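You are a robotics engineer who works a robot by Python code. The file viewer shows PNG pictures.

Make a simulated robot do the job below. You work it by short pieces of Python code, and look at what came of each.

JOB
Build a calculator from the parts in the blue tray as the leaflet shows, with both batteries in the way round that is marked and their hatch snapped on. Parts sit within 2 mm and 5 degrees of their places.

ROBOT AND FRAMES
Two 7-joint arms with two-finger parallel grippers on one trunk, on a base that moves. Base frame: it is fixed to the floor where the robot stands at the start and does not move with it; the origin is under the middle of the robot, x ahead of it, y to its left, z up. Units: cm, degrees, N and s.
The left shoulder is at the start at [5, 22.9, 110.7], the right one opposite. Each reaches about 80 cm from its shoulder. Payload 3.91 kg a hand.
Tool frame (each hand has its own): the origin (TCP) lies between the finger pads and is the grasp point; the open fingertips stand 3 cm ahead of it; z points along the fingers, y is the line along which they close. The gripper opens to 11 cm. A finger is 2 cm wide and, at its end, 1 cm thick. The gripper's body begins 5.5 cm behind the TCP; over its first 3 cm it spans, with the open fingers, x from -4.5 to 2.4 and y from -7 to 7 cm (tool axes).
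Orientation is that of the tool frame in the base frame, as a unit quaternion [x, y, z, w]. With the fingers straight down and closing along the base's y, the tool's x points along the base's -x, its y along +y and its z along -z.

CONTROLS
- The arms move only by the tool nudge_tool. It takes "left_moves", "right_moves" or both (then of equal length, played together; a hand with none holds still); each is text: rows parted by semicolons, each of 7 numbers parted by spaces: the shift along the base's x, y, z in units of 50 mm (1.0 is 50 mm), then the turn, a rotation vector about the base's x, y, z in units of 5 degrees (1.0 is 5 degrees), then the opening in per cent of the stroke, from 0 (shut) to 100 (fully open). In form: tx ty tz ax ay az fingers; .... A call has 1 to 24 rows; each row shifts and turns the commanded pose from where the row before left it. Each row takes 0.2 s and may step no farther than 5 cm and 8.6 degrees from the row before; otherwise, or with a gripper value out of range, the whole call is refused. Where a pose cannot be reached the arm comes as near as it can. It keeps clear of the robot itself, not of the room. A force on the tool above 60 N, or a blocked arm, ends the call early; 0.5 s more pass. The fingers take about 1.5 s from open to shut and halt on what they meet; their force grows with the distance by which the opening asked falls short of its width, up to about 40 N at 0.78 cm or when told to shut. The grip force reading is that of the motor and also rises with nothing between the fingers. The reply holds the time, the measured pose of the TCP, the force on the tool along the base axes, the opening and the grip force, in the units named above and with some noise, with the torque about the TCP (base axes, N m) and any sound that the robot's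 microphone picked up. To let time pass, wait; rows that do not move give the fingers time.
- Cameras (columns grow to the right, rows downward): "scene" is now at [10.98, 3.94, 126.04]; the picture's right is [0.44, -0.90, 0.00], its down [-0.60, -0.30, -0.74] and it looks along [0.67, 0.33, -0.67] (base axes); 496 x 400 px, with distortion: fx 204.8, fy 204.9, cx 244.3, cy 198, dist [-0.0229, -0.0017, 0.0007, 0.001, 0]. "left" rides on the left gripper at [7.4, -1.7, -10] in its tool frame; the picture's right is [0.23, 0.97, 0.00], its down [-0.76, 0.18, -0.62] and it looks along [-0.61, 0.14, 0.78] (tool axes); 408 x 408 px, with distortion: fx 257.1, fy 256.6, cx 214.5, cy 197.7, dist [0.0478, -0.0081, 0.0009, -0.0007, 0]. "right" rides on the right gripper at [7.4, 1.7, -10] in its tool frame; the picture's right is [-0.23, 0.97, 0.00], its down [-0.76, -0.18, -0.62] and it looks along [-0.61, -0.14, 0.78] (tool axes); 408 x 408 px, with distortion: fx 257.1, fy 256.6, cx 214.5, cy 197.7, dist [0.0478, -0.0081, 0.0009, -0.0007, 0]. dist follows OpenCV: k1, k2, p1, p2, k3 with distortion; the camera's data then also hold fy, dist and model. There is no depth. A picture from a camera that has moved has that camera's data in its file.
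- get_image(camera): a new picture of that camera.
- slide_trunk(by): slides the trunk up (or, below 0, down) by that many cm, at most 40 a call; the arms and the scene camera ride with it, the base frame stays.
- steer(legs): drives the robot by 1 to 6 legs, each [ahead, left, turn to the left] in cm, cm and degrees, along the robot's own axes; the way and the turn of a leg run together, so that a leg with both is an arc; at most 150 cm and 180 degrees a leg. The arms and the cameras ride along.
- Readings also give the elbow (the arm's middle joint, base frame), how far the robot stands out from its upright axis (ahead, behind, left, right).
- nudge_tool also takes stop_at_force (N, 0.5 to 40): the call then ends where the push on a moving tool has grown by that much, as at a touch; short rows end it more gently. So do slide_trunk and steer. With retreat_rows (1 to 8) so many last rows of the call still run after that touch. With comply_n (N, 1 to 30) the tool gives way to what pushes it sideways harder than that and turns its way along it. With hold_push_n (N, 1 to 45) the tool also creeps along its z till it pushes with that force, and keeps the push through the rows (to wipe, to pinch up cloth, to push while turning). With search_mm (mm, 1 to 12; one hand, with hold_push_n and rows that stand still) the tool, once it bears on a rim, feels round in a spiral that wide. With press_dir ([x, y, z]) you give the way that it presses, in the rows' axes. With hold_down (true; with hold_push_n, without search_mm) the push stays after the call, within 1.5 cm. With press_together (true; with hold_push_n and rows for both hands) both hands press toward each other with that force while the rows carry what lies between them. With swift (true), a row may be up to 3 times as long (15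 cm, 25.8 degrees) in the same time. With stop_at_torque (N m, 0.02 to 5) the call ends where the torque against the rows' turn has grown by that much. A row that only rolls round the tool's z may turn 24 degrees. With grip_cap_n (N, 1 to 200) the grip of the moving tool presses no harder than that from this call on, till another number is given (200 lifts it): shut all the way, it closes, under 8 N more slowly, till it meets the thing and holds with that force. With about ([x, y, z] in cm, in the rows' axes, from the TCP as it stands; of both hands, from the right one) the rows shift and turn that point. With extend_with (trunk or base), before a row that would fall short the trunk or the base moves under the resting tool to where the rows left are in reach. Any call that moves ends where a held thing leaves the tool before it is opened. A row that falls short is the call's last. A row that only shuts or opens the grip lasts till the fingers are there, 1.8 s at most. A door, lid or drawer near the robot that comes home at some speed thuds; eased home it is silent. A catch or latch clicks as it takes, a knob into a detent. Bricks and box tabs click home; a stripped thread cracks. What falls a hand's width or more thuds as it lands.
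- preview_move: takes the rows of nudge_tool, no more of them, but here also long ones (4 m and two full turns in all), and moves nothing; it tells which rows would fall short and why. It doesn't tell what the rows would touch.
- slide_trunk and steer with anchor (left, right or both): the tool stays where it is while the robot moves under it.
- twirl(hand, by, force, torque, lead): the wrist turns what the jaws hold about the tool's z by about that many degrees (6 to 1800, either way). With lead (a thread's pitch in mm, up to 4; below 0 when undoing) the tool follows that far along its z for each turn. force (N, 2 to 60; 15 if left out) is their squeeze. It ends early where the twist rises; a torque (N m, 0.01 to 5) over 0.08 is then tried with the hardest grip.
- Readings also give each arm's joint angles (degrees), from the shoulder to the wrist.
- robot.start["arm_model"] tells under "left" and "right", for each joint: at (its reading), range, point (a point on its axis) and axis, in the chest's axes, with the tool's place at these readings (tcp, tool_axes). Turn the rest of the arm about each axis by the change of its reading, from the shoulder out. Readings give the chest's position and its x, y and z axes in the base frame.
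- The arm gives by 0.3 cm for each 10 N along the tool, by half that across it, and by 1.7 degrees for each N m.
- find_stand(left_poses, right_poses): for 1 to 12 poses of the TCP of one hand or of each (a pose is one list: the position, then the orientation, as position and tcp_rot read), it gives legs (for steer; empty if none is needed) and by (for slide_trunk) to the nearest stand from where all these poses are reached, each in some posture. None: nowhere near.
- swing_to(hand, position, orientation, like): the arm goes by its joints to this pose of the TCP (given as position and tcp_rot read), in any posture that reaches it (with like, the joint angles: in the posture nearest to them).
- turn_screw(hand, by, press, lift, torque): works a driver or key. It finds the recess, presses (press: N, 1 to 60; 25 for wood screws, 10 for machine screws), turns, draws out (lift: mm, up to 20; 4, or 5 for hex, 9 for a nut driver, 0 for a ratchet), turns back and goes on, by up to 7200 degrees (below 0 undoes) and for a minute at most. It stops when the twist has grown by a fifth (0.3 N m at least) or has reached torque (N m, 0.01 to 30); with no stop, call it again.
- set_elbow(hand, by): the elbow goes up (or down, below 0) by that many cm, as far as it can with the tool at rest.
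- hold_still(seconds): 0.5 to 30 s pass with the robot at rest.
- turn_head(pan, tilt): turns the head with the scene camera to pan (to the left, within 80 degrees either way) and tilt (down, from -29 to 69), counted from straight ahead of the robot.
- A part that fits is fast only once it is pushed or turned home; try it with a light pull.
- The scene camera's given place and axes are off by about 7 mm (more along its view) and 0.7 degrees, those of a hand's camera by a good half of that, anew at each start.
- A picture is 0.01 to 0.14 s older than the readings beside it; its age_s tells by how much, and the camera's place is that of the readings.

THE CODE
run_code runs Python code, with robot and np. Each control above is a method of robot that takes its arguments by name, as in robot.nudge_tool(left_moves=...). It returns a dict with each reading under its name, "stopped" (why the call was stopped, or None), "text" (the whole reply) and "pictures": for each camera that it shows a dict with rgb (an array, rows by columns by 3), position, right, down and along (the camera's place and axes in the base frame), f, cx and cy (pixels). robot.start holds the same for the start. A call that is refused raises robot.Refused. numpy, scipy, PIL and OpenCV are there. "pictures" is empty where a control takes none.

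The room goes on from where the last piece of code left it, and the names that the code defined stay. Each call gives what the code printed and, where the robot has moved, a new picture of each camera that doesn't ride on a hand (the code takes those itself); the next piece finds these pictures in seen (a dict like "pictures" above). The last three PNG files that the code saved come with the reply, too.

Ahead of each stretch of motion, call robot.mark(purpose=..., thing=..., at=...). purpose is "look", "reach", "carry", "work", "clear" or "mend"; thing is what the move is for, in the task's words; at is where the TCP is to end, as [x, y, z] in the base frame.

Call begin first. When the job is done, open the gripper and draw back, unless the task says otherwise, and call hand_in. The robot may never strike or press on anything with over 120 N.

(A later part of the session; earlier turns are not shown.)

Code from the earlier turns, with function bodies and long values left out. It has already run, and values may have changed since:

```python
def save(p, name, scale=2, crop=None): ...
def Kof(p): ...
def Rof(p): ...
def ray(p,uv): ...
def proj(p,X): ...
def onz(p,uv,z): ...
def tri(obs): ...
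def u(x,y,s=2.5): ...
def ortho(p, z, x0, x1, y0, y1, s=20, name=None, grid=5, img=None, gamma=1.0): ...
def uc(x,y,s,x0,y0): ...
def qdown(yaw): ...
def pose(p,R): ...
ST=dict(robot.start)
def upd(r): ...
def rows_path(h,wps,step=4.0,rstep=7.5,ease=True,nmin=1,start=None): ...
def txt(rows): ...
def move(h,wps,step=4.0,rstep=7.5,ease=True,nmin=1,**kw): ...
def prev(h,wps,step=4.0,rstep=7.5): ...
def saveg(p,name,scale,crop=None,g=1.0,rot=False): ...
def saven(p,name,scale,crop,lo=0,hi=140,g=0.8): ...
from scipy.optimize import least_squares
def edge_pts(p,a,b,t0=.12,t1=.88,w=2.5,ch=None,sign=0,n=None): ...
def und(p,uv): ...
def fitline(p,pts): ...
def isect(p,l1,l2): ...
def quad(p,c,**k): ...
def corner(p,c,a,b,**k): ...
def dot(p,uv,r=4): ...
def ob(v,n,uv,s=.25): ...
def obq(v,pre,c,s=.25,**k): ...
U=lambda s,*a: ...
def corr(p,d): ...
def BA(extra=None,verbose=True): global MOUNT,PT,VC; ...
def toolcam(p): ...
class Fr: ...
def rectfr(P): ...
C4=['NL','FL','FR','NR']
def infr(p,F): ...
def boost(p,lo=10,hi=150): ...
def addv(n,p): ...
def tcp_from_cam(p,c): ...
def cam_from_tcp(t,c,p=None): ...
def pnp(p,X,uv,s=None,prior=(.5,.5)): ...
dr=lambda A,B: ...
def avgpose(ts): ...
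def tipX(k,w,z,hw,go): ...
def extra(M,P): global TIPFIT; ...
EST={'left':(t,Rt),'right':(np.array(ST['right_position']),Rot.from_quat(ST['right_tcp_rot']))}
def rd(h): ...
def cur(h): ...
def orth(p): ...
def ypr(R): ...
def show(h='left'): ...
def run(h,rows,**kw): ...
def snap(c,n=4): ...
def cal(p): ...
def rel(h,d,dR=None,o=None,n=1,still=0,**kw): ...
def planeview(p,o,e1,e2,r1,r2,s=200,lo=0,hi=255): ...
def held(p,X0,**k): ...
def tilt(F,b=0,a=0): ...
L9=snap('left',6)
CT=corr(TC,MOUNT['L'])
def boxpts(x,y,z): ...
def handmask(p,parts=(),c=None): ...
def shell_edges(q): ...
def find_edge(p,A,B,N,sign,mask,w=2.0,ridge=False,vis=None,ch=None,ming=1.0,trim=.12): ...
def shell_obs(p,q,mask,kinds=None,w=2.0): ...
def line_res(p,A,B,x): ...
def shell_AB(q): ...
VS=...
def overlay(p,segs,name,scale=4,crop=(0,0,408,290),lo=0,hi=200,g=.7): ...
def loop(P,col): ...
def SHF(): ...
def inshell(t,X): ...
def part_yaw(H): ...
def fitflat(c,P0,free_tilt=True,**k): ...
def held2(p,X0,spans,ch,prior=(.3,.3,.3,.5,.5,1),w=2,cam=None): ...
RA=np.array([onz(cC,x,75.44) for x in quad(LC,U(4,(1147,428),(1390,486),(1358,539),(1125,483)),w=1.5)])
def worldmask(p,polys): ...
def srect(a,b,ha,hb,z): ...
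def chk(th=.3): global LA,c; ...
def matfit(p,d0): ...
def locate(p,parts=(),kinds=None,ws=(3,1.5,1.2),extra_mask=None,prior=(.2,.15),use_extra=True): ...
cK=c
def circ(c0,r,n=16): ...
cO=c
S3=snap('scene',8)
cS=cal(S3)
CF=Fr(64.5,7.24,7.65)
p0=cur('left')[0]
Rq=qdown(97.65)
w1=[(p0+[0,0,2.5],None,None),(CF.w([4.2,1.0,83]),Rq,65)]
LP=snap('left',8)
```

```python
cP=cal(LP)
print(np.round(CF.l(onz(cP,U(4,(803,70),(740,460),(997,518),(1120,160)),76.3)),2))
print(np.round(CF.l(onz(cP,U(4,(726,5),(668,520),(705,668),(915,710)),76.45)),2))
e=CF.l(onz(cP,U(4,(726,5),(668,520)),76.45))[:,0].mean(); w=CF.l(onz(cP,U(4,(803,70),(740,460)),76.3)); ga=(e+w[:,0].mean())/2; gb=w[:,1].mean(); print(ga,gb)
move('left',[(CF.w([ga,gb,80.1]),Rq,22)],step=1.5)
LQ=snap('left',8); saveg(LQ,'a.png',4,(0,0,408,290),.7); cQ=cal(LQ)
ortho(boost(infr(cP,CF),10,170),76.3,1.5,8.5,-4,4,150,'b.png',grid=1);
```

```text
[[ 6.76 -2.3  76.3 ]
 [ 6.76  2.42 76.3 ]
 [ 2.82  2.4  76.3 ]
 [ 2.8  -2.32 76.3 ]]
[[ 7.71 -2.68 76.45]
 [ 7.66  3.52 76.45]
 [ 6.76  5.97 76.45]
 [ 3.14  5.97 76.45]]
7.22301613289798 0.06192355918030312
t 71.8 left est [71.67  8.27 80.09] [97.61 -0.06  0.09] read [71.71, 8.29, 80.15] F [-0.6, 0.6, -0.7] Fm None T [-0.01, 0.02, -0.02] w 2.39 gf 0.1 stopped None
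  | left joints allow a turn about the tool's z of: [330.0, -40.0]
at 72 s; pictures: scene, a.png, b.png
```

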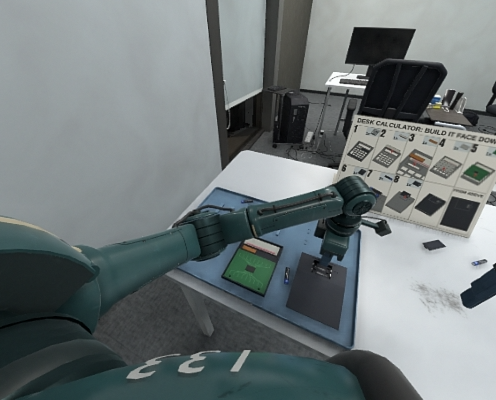

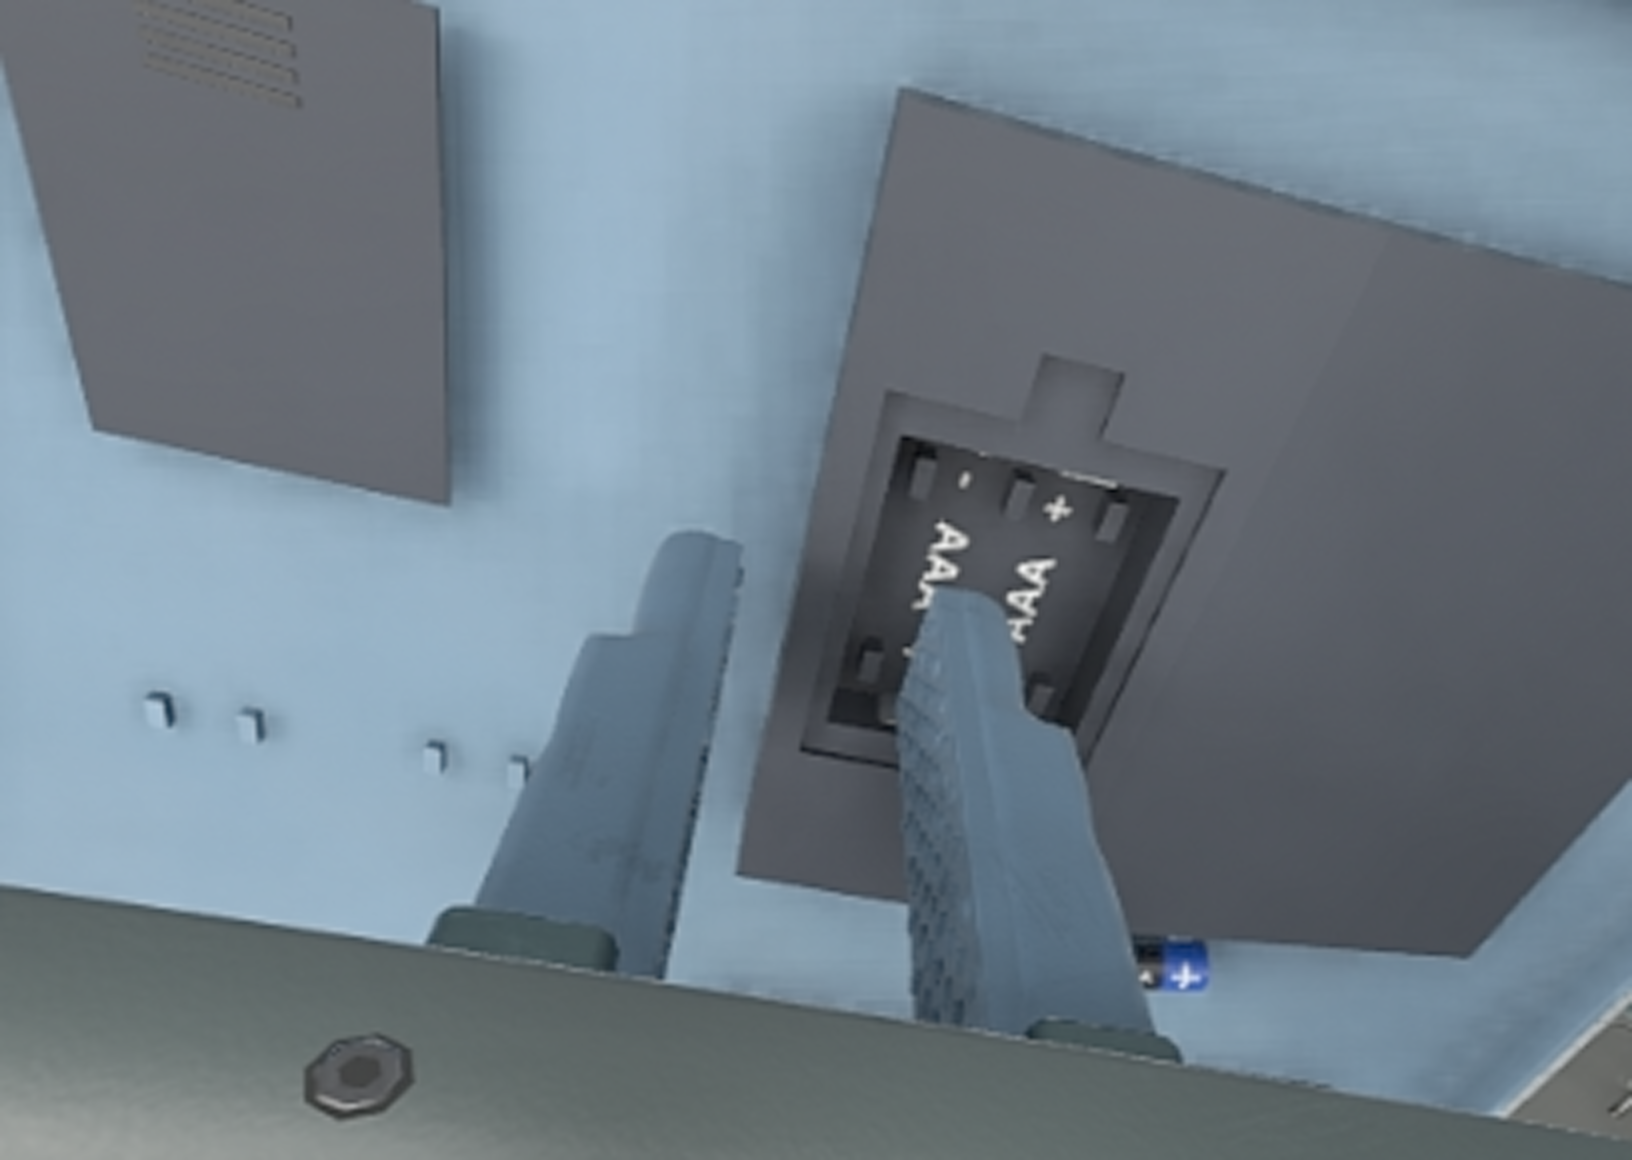

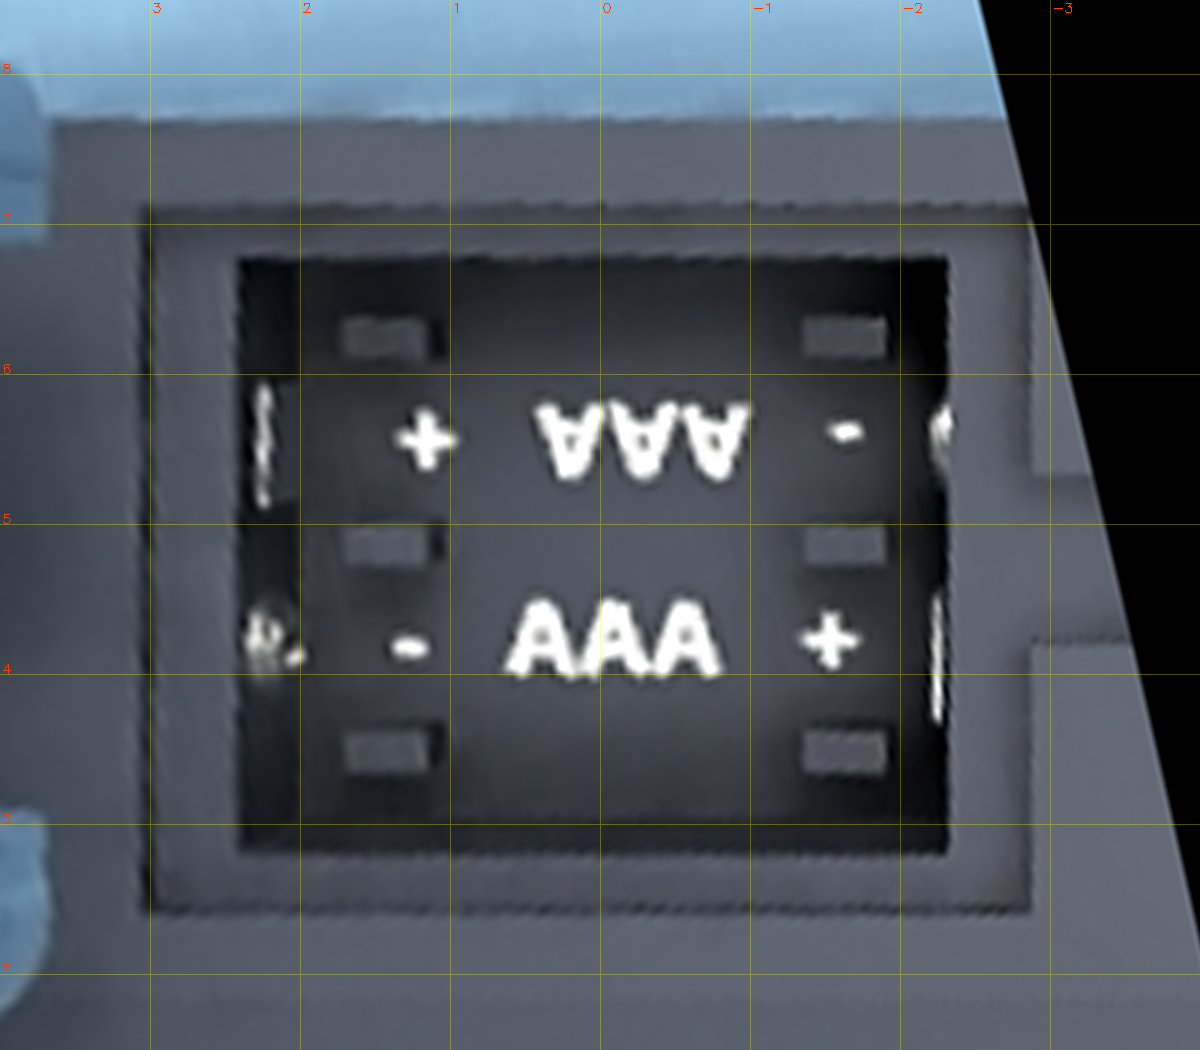

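```python
def bdot(p,uv,r=5):
    q=dict(p); q['rgb']=255-np.asarray(p['rgb'],float); return dot(q,uv,r)
O2=[]
def o2(v,n,uv,s=.4): O2.append((v,n,np.array(uv,float),s))
qP=quad(LP,U(4,(997,518),(740,460),(803,70),(1120,160)),w=1.5)
for n,x in zip(C4,qP): o2('P','W'+n,x,.25)
o2('Q','WFR',corner(LQ,*U(4,(902,436),(829,722),(1181,499)),w=1.5),.25); o2('Q','WNR',corner(LQ,*U(4,(1181,499),(902,436),(1080,720)),w=1.5),.25); o2('Q','WFL',corner(LQ,*U(4,(829,722),(902,436),(880,730)),w=1.5),.3)
o2('P','oNL',corner(LP,*U(4,(1447,778),(1200,752),(1625,547))),.25); o2('Q','oNL',corner(LQ,*U(4,(1468,958),(1230,941),(1625,788))),.25)
o2('Q','oFL',corner(LQ,*U(4,(736,875),(900,902),(860,290))),.25); o2('8','oFL',u(131,298,4),.6); o2('4','oFL',uc(1078,1497,12,50,100),.5); o2('3','oFL',u(583,940,4),.6)
o2('P','plusN',bdot(LP,u(989,202,4),6),.2); o2('Q','plusN',bdot(LQ,u(1058,509,4),5),.2); o2('P','minF',bdot(LP,u(884,161,4),5),.2); o2('Q','minF',bdot(LQ,u(965,480,4),4),.2)
for n,a,b in[('ribFR',(835,147),(923,479)),('ribMR',(942,178),(1019,498)),('ribNR',(1049,208),(1112,521)),('ribFL',(788,400),(871,667))]: o2('P',n,u(*a,4),.6); o2('Q',n,u(*b,4),.6)
for n,a,b,e in[('t0',(412,551),(516,776),(205,514)),('t1',(318,530),(433,761),(216,581)),('t2',(111,486),(247,727),(235,705))]: o2('P',n,u(*a,4),.6); o2('Q',n,u(*b,4),.6); o2('8',n,u(*e,4),.6)
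o2('P','hNL',corner(LP,*U(4,(303,181),(5,101),(287,5))),.4); o2('Q','hNL',corner(LQ,*U(4,(449,506),(93,430),(437,10))),.4)
def BA2(cams,O,sig,extra=None):
    names=sorted({n for v,n,_,_ in O if len({v2 for v2,n2,_,_ in O if n2==n})>1}); vs=list(cams)
    X0=np.array([tri([(cams[v],uv) for v,n2,uv,s in O if n2==n])[0] for n in names])
    def f(x):
        D=dict(zip(vs,x[:6*len(vs)].reshape(-1,6))); X=dict(zip(names,x[6*len(vs):].reshape(-1,3))); C={v:corr(cams[v],D[v]) for v in vs}
        return np.concatenate([D[v]/np.r_[[sig[v]]*3,[sig[v]*2]*3] for v in vs]+[(proj(C[v],X[n])-uv)/s for v,n,uv,s in O if n in X]+([extra(X)] if extra else []))
    s=least_squares(f,np.r_[np.zeros(6*len(vs)),X0.ravel()],loss='soft_l1'); D=s.x[:6*len(vs)].reshape(-1,6); print('rms',s.fun.std(),np.round(D,2))
    return {v:corr(cams[v],d) for v,d in zip(vs,D)},dict(zip(names,s.x[6*len(vs):].reshape(-1,3)))
def ex(X):
    z=np.array([X['W'+n][2] for n in('FL','FR','NR')]); z2=np.array([X[n][2] for n in('t0','t1','t2')]); return np.r_[(z-z.mean())/.03,(z2-z2.mean())/.02]
C2,P2=BA2({'P':cP,'Q':cQ,'8':VS['L8'],'4':VS['L4'],'3':VS['L3']},O2,{'P':.05,'Q':.05,'8':.02,'4':.02,'3':.02},ex)
for n in P2: print(n,np.round(CF.l(P2[n]),2))
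zt=P2['oFL'][2]
print('oFR',CF.l(onz(C2['Q'],u(899,89,4),zt)),'kink',CF.l(onz(C2['Q'],u(1392,236,4),zt)))
print('recess',np.round(CF.l(onz(C2['Q'],U(4,(887,389),(1227,469),(798,751),(1043,353),(1126,373),(1102,440),(1021,421)),zt)),2))
print('recessP',np.round(CF.l(onz(C2['P'],U(4,(710,496),(1011,561),(1169,113)),zt)),2))
saven(LQ,'a.png',12,(205,10,300,70),30,200)
```

```text
rms 0.35726241047276974 [[ 0.05 -0.   -0.02 -0.01  0.1   0.01]
 [ 0.03  0.01  0.03  0.   -0.   -0.01]
 [-0.    0.01  0.   -0.01 -0.   -0.01]
 [ 0.   -0.    0.    0.01  0.01  0.  ]
 [ 0.    0.    0.   -0.    0.   -0.  ]]
WFL [ 6.72  2.41 76.27]
WFR [ 6.72 -2.34 76.25]
WNR [ 2.73 -2.36 76.28]
hNL [12.77  0.47 75.57]
minF [ 5.49 -1.53 75.13]
oFL [ 7.65  5.92 76.45]
oNL [-7.78  6.02 75.03]
plusN [ 3.99 -1.41 75.11]
ribFL [ 6.16  1.59 75.68]
ribFR [ 6.17 -1.6  75.67]
ribMR [ 4.72 -1.58 75.51]
ribNR [ 3.26 -1.58 75.54]
t0 [11.8   5.73 75.02]
t1 [13.25  5.72 75.01]
t2 [16.31  5.71 75.01]
oFR [ 7.69716296 -5.93959524 76.45083804] kink [ 1.78690689 -5.86681365 76.45083804]
recess [[ 7.06 -2.91 76.45]
 [ 2.39 -2.93 76.45]
 [ 7.05  2.95 76.45]
 [ 5.27 -3.77 76.45]
 [ 4.17 -3.78 76.45]
 [ 4.15 -2.92 76.45]
 [ 5.26 -2.92 76.45]]
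recessP [[ 7.03  2.98 76.45]
 [ 2.36  2.93 76.45]
 [ 2.39 -2.92 76.45]]
at 72 s; pictures: a.png
```

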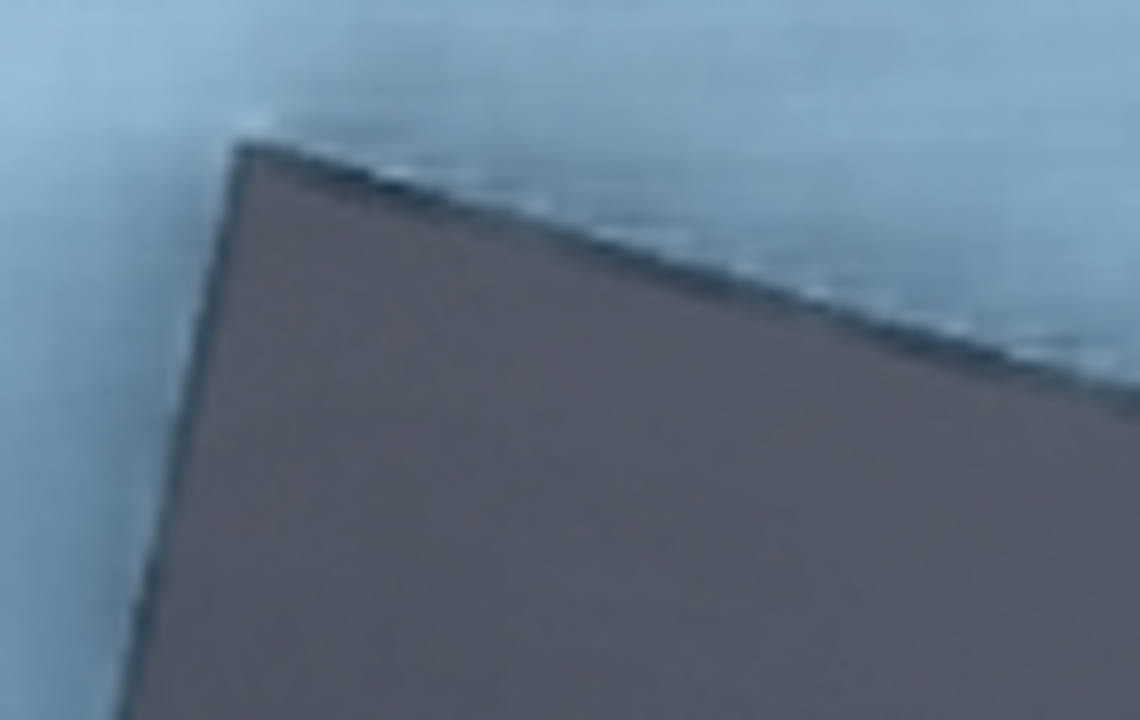

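```python
EST['left']=tcp_from_cam(C2['Q'],CT)
rows=rows_path('left',[(CF.w([7.195,.01,77.96]),qdown(97.7),15)],step=.7)+[[0]*6+[15],[0]*6+[0],[0]*6+[0]]
run('left',rows,grip_cap_n=30)
LR=snap('left',8); saveg(LR,'a.png',4,(0,0,408,290),.7)
```

```text
t 73.7 left est [71.65  8.21 77.98] [97.65  0.02  0.05] read [71.62, 8.33, 78.0] F [0.8, -0.5, -0.6] Fm [0.13, 0.16, -0.1] T [0.01, -0.01, -0.03] w 0.8 gf 27.9 stopped None
  | left joints allow a turn about the tool's z of: [330.0, -50.0]
at 74 s; pictures: scene, a.png
```

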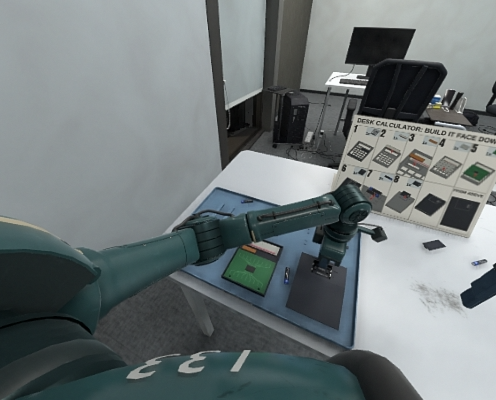

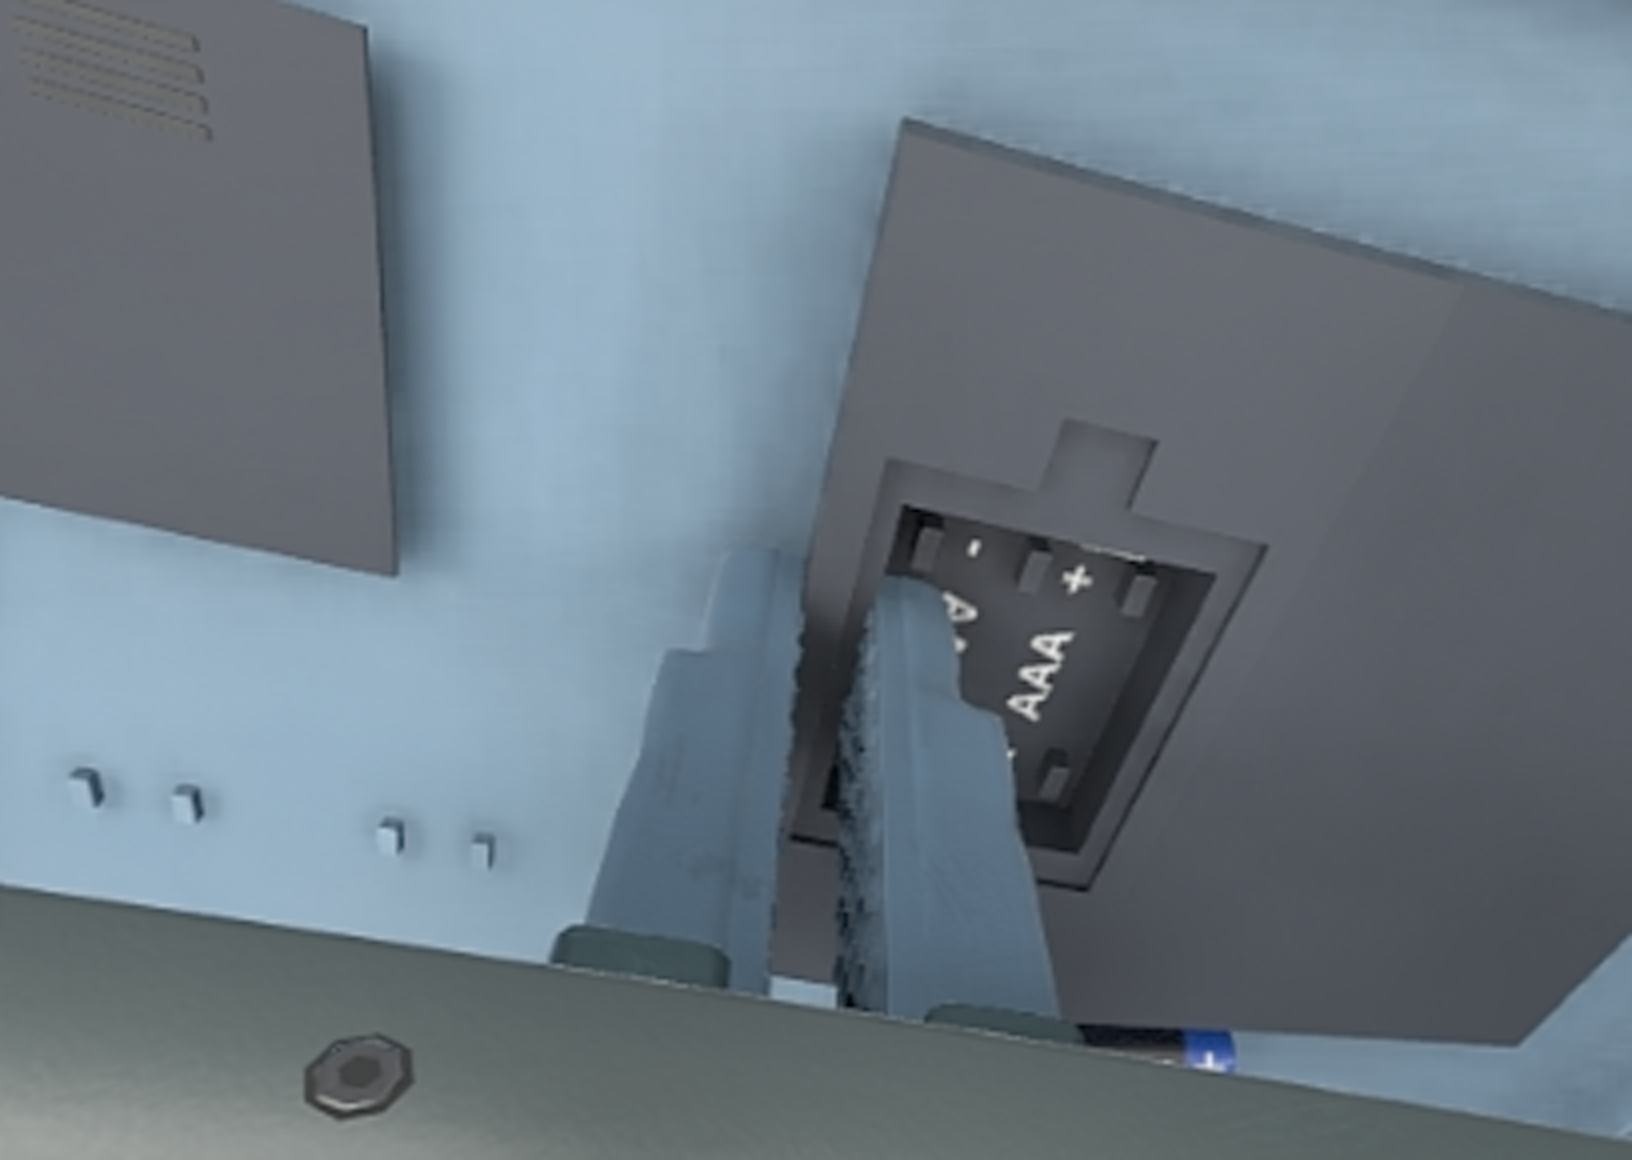

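```python
CP=dict(x=64.5,y=7.24,yaw=7.65,Af=7.67,An=-7.7,B=5.93,zt=76.45,zb=75.0,zn=75.15,ak=1.79,zl=76.26,wf=6.72,wn=2.73,wb=2.38)
def cover_edges(q):
    Af,An,B,zt,zb,zn,ak,zl,wf,wn,wb=[q[k] for k in 'Af An B zt zb zn ak zl wf wn wb'.split()]; E=[]
    E+=[('top',(Af,-B,zt),(Af,B,zt),(1,0,0)),('bot',(Af,-B,zb),(Af,B,zb),(1,0,0)),('top',(An,-B,zn),(An,B,zn),(-1,0,0))]
    for s in(1,-1): E+=[('top',(Af,s*B,zt),(ak,s*B,zt),(0,s,0)),('top',(ak,s*B,zt),(An,s*B,zn),(0,s,0)),('bot',(Af,s*B,zb),(An,s*B,zb),(0,s,0)),('well',(wf,s*wb,zl),(wn,s*wb,zl),(0,s,0))]
    E+=[('well',(wf,-wb,zl),(wf,wb,zl),(1,0,0)),('well',(wn,-wb,zl),(wn,wb,zl),(-1,0,0))]
    return [(k,np.array(a,float),np.array(b,float),np.array(n,float)) for k,a,b,n in E]
def cover_obs(c,q,mask,w=2,only=None):
    """c: camera given in the cover's frame"""
    out=[]
    for i,(k,A,B,N) in enumerate(cover_edges(q)):
        if only is not None and i not in only: continue
        v=c['position']-(A+B)/2; px=257/np.linalg.norm(v)*(v@N)/np.hypot(v@N,v[2])
        if k=='top':
            if px<0: sg=1
            elif px>3: sg=-1
            else: continue
        elif k=='bot':
            if px>.3: sg=1
            else: continue
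        else: sg=1
        out+=[(i,und(c,uv)[0]) for uv in find_edge(c,A,B,N,sg,mask,w=w)]
    return np.array([o[0] for o in out],int),np.array([o[1] for o in out]).reshape(-1,2)
def cAB(q): E=cover_edges(q); return np.array([e[1] for e in E]),np.array([e[2] for e in E])
cv_={'P':C2['P'],'Q':C2['Q'],'R':cal(LR),'8':VS['L8'],'4':VS['L4'],'3':VS['L3']}; sg_={'P':.03,'Q':.03,'R':.1,'8':.02,'4':.02,'3':.02}
mk={v:handmask(p) for v,p in cv_.items()}; keys=list(CP); Dv=np.zeros((6,6))
for w in(3,1.5,1.2):
    Fq=Fr(CP['x'],CP['y'],CP['yaw']); O={v:cover_obs(infr(corr(cv_[v],d),Fq),CP,mk[v],w) for v,d in zip(cv_,Dv)}; x0=np.array([CP[k] for k in keys])
    def f(x):
        q=dict(zip(keys,x)); A,B=cAB(q); Fq=Fr(q['x'],q['y'],q['yaw']); A=Fq.w(A);B=Fq.w(B); D=x[len(keys):].reshape(-1,6); r=[(x[:len(keys)]-x0)/.5,[(q['Af']-7.67)/.001]]
        for v,d in zip(cv_,D): r+=[d/np.r_[[sg_[v]]*3,[sg_[v]*2]*3],line_res(corr(cv_[v],d),A[O[v][0]],B[O[v][0]],O[v][1])/.3]
        return np.concatenate(r)
    s=least_squares(f,np.r_[x0,Dv.ravel()],loss='soft_l1'); CP=dict(zip(keys,s.x)); Dv=s.x[len(keys):].reshape(-1,6); print(len(s.fun),s.fun.std()*.3)
print({k:round(float(v),3) for k,v in CP.items()}); print(np.round(Dv,2))
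CF=Fr(CP['x'],CP['y'],CP['yaw']); CV={v:corr(cv_[v],d) for v,d in zip(cv_,Dv)}
camC=infr(CV['R'],CF)   # the hand camera in the cover's frame
def cover_in_hand(p,c0,only=None,prior=(.2,.5),ws=(3,1.5),mask=None):
    c0=dict(c0); c0['rgb']=p['rgb']; m=handmask(p) if mask is None else mask; A,B=cAB(CP); d=np.zeros(6)
    for w in ws:
        i,x=cover_obs(corr(c0,d),CP,m,w,only)
        s=least_squares(lambda d:np.r_[line_res(corr(c0,d),A[i],B[i],x)/.3,d/np.r_[[prior[0]]*3,[prior[1]]*3]],d,loss='soft_l1'); d=s.x
    c=corr(c0,d); t=tcp_from_cam(c,CT); print('TCP in cover',np.round(t[0],3),ypr(t[1]),'n',len(i),'rms',np.round(s.fun[:-6].std()*.3,2)); return t,c
tC,camC=cover_in_hand(LR,camC); EST['left']=tcp_from_cam(CV['R'],CT)
# refit the shell's rim with a free near edge
def rim_line(c,A,B,N,sg,w=4):
    F=SHF(); return [np.round(F.l(onz(c,uv,A[2])),2)[:2].tolist() for uv in find_edge(c,F.w(A),F.w(B),F.R.apply(N),sg,handmask(c),w=w,ch=[0,0,1])]
for nm,cc in(('K',cK),('O',cO),('3',VS['L3']),('9',VS['L9']),('1',VC['L1'])): print(nm,np.round(SHF().l(cc['position']),1),rim_line(cc,(-7.65,-5.8,75.96),(-7.65,5.8,75.96),(-1,0,0),1 if nm!='1' else -1))
```

```text
176 0.10596840085989322
175 0.1054511977205014
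175 0.10498838063981135
{'x': 64.456, 'y': 7.24, 'yaw': 7.8, 'Af': 7.67, 'An': -7.55, 'B': 5.906, 'zt': 76.466, 'zb': 74.99, 'zn': 75.226, 'ak': 1.986, 'zl': 76.328, 'wf': 6.765, 'wn': 2.785, 'wb': 2.365}
[[-0.   -0.01  0.02  0.    0.01 -0.02]
 [-0.    0.01 -0.01 -0.03 -0.01  0.02]
 [ 0.03  0.02 -0.03  0.1   0.01 -0.08]
 [-0.   -0.   -0.    0.   -0.   -0.  ]
 [ 0.   -0.01  0.    0.01  0.    0.01]
 [ 0.    0.   -0.   -0.01 -0.   -0.  ]]
TCP in cover [ 7.229 -0.043 78.016] [89.91  0.15 -0.03] n 26 rms 0.09
K [-0.8 -7.5 87.9] [[-7.69, -5.01], [-7.69, -3.69], [-7.68, -2.46], [-7.67, 3.88], [-7.65, 5.11]]
O [-1.5 -7.  88.2] [[-7.64, -5.02], [-7.64, -3.79], [-7.64, -2.55], [-7.64, -1.32], [-7.64, -0.09], [-7.63, 1.15]]
3 [  1.4  14.4 100. ] [[-7.62, -2.79], [-7.63, -1.47], [-7.63, -0.16], [-7.62, 1.16], [-7.63, 2.48], [-7.62, 3.8], [-7.62, 5.11]]
9 [ 5.1 -7.4 90.4] [[-7.65, 1.65], [-7.65, 2.88], [-7.65, 4.03], [-7.65, 5.18]]
1 [-23.8  14.8 108.4] [[-7.57, 2.45], [-7.57, 3.77], [-7.57, 5.09]]
at 74 s; pictures: none, as the robot has not moved
```

```python
def cover_target(tC,dz=0):
    F=SHF(); off=np.array([-.08,0,76.0-CP['zb']+dz]); return F.w(tC[0]+off),F.R*tC[1]
robot.mark(purpose='carry',thing='back cover',at=list(cover_target(tC)[0]))
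rel('left',[0,0,1.2],n=4)
LS=snap('left',4); tC2,camC2=cover_in_hand(LS,camC,prior=(.4,2),ws=(5,2,1.5))
sag=np.degrees((tC2[1]*tC[1].inv()).magnitude()); print('sag',sag)
if sag<3 and not ST['stopped']:
    tg,Rp=cover_target(tC2); p0=cur('left')[0]
    move('left',[(p0+[0,0,1.2],None,None),(p0+[-.2,1.5,2.0],None,None),(tg+[.2,-1.5,2.2],Rp,None),(tg+[0,0,1.6],None,None),(tg+[0,0,1.0],None,None)],step=1.8)
    LS=snap('left',6); tC2,camC2=cover_in_hand(LS,camC2,prior=(.1,.3))
saveg(LS,'a.png',4,(0,0,408,290),.7)
```

```text
t 75.0 left est [71.66  8.2  79.21] [97.66  0.08 -0.  ] read [71.79, 8.25, 79.21] F [1.0, 0.4, -0.3] Fm None T [0.01, -0.03, -0.02] w 0.8 gf 28.7 stopped None
  | left joints allow a turn about the tool's z of: [330.0, -50.0]
TCP in cover [ 7.231 -0.038 78.008] [89.95  0.26  0.06] n 28 rms 0.19
sag 0.14182624227986734
t 77.7 left est [69.38 25.05 79.97] [97.59  0.17  0.07] read [69.38, 25.03, 79.95] F [-1.0, -0.2, -0.4] Fm None T [0.01, -0.03, 0.04] w 0.8 gf 27.9 stopped None
  | left joints allow a turn about the tool's z of: [320.0, -40.0]
TCP in cover [ 7.181 -0.003 77.908] [90.01 -0.11  0.27] n 22 rms 0.25
at 78 s; pictures: scene, a.png
```

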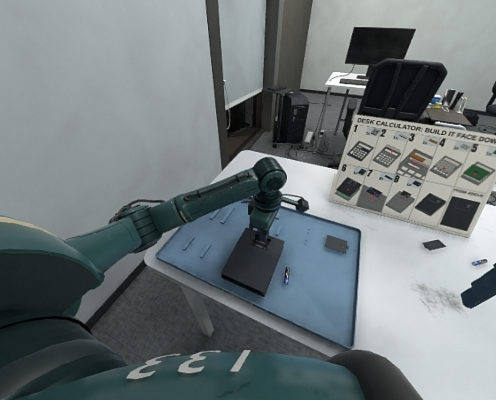

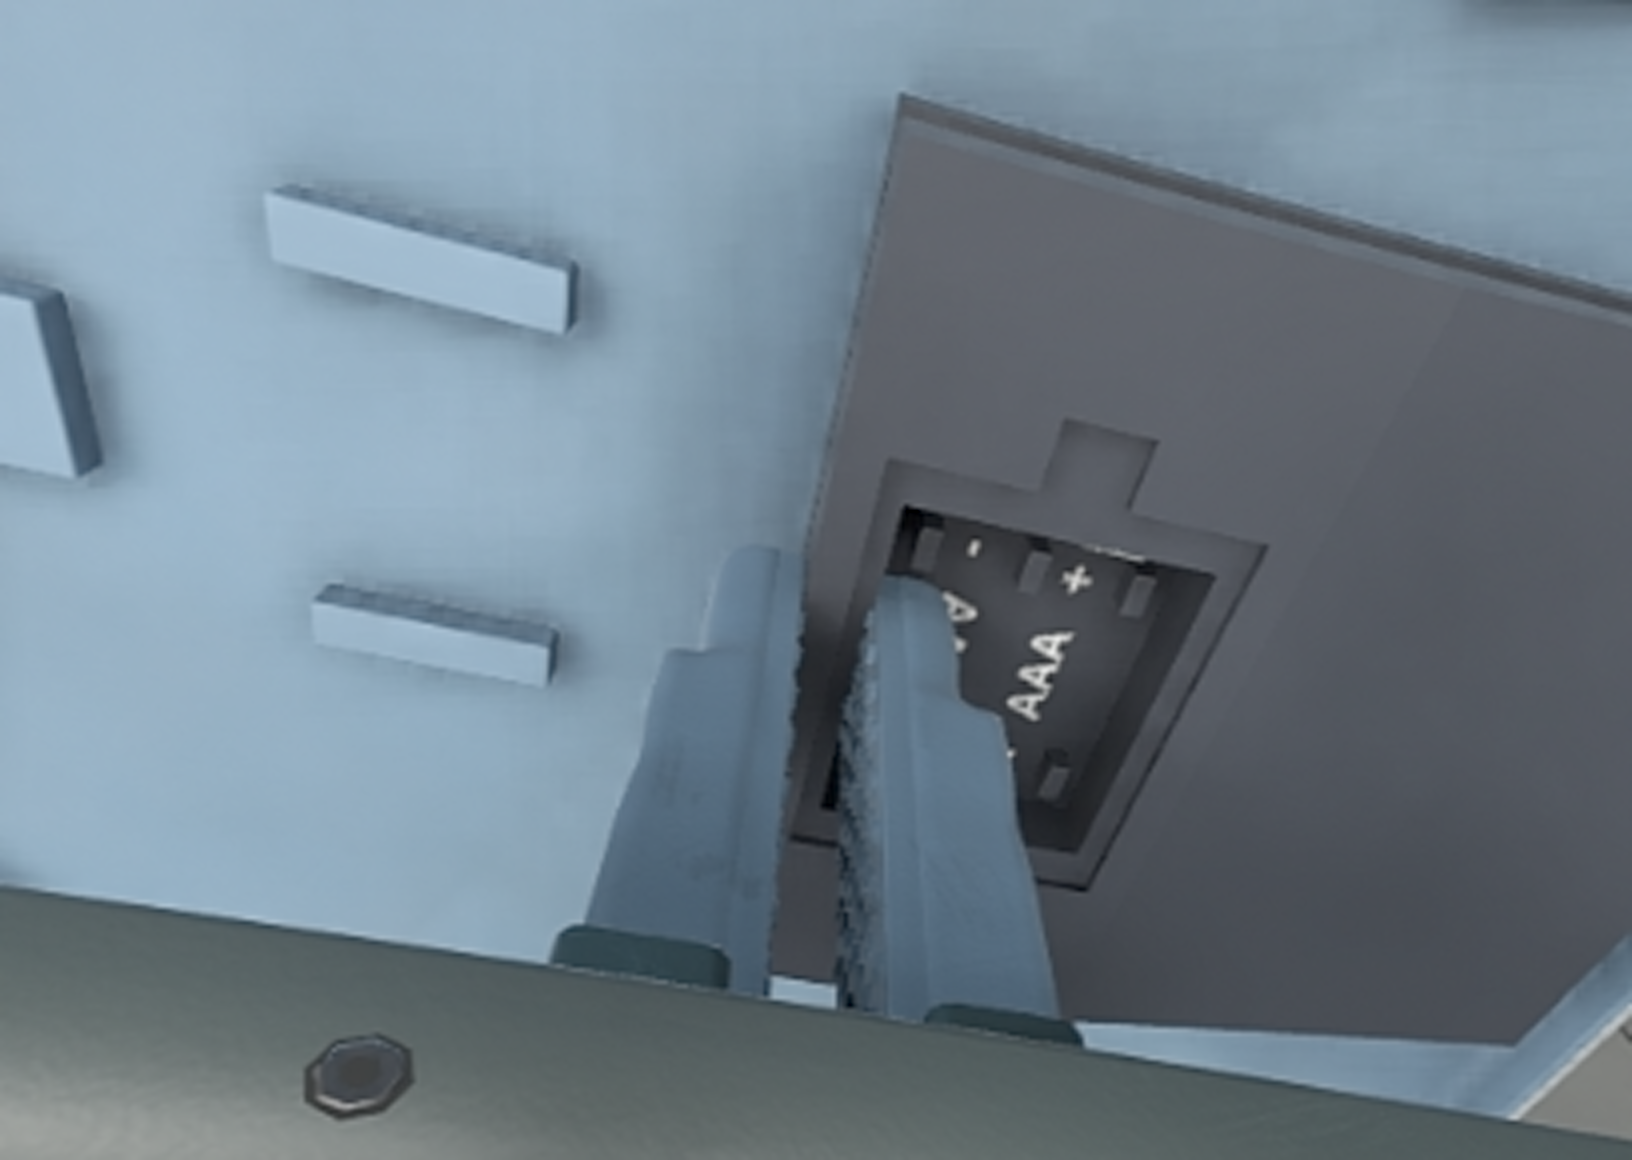

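```python
r1=quad(L9,U(4,(238,184),(502,261),(503,322),(246,245)),w=1.5); r2=quad(L9,U(4,(286,562),(497,616),(497,656),(290,602)),w=1.5)
R1=onz(VS['L9'],r1,75.42); R2=onz(VS['L9'],r2,75.42); print(np.round(SHF().l(R1),2),np.round(SHF().l(R2),2),np.round(SHF().l(RA),2))
def locate2(p,show_=True):
    c0=cal(p); F=SHF(); m=handmask(p); d=np.zeros(6)
    E=[((7.585,-5.91,74.8),(-7.6,-5.91,74.8),(0,-1,0)),((7.585,-5.91,74.8),(7.585,5.91,74.8),(1,0,0))]
    for w in(3,1.5):
        cc=corr(c0,d); AA=[];BB=[];x=[]
        for a,b,N in E:
            for uv in find_edge(cc,F.w(a),F.w(b),F.R.apply(N),1,m,w=w,ch=[0,0,1]): AA.append(F.w(a));BB.append(F.w(b));x.append(und(p,uv)[0])
        n1=len(x)
        for Rr in(R1,R2):
            for i,N in((1,(-1,0,0)),(2,(0,1,0))):
                for uv in find_edge(cc,Rr[i],Rr[i+1],F.R.apply(N),-1,m,w=w): AA.append(Rr[i]);BB.append(Rr[i+1]);x.append(und(p,uv)[0])
        AA,BB,x=map(np.array,(AA,BB,x))
        s=least_squares(lambda d:np.r_[line_res(corr(c0,d),AA,BB,x)/.25,d/np.r_[[.1]*3,[.12]*3]],d,loss='soft_l1'); d=s.x
    c=corr(c0,d); t=tcp_from_cam(c,CT); print('n',n1,len(x),'res',np.round(s.fun[:-6]*.25,1),'d',np.round(t[0]-p['tcp'][0],3),dr(t[1],p['tcp'][1])); return t,c
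def cover_corners(t,tC):
    P=np.array([[CP['An'],CP['B'],CP['zb']],[CP['Af'],CP['B'],CP['zb']],[CP['Af'],-CP['B'],CP['zb']],[CP['An'],-CP['B'],CP['zb']]])
    return inshell(t,tC[1].inv().apply(P-tC[0]))
EST['left'],c=locate2(LS); print(np.round(cover_corners(EST['left'],tC),3))
tg,Rp=cover_target(tC); print(tg-EST['left'][0],dr(Rp,EST['left'][1]))
print(bdot(LR,u(1077,578,4),6),bdot(LS,u(1077,578,4),6),corner(LR,*U(4,(1518,1047),(1260,1032),(1625,940))),corner(LS,*U(4,(1518,1047),(1260,1032),(1625,940))))
```

```text
[[14.78 -3.19 75.42]
 [11.22 -3.19 75.42]
 [11.22 -2.42 75.42]
 [14.78 -2.42 75.42]] [[14.81  2.42 75.42]
 [11.21  2.42 75.42]
 [11.25  3.19 75.42]
 [14.8   3.18 75.42]] [[14.8  -3.19 75.44]
 [11.23 -3.17 75.44]
 [11.23 -2.42 75.44]
 [14.8  -2.41 75.44]]
n 11 19 res [-0.  -0.1 -0.  -0.  -0.   0.   0.  -0.1 -0.  -0.1 -0.   0.1 -0.1 -0.1 -0.1  0.1  0.2  0.   0.1] d [ 0.017  0.027 -0.005] [ 0.06 -0.01 -0.04]
[[-7.589  5.943 76.965]
 [ 7.631  5.941 76.944]
 [ 7.63  -5.871 76.934]
 [-7.59  -5.869 76.956]]
[-0.04005446 -0.03852069 -0.93963314] [-0.03 -0.08  0.01]
[268.71821466 144.36024427] [268.650194   144.47041671] [378.99068479 261.36267214] [378.23000856 261.10671652]
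at 78 s; pictures: none, as the robot has not moved
```

```python
rows=rows_path('left',[(tg+[0,0,.45],Rp,None)],step=.25,ease=False)+[[0,0,-.1/5,0,0,0,0]]*8
run('left',rows,stop_at_force=3)
LT=snap('left',6); EST['left'],c=locate2(LT); print(np.round(cover_corners(EST['left'],tC),3))
print(bdot(LT,u(1077,578,4),6),corner(LT,*U(4,(1518,1047),(1260,1032),(1625,940))))
saveg(LT,'a.png',4,(0,0,408,290),.7)
S4=snap('scene',8); saveg(S4,'b.png',14,(210,225,300,305),.6)
```

```text
t 80.0 left est [69.31 24.97 79.22] [97.58  0.04  0.14] read [69.33, 25.0, 79.2] F [-0.5, 0.2, 1.3] Fm None T [-0.01, 0.06, -0.01] w 0.8 gf 28.4 stopped stopped in row 9 (left hand): the force on the tool changed by as much as was asked; the commanded pose now lies on the row's line, as far along as the tool got
  | left joints allow a turn about the tool's z of: [320.0, -40.0]
  | stopped in row 9 (left hand): the force on the tool changed by as much as was asked; the commanded pose now lies on the row's line, as far along as the tool got
n 11 19 res [-0.1 -0.  -0.  -0.  -0.  -0.   0.  -0.1 -0.1 -0.1  0.   0.2 -0.1 -0.2 -0.1  0.1  0.2  0.1  0.1] d [ 0.062  0.005 -0.098] [ 0.06 -0.02 -0.06]
[[-7.625  5.855 76.146]
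 [ 7.595  5.845 76.109]
 [ 7.587 -5.968 76.072]
 [-7.633 -5.958 76.11 ]]
[268.74745254 144.61827155] [378.08376255 261.60253893]
at 80 s; pictures: scene, a.png, b.png
```

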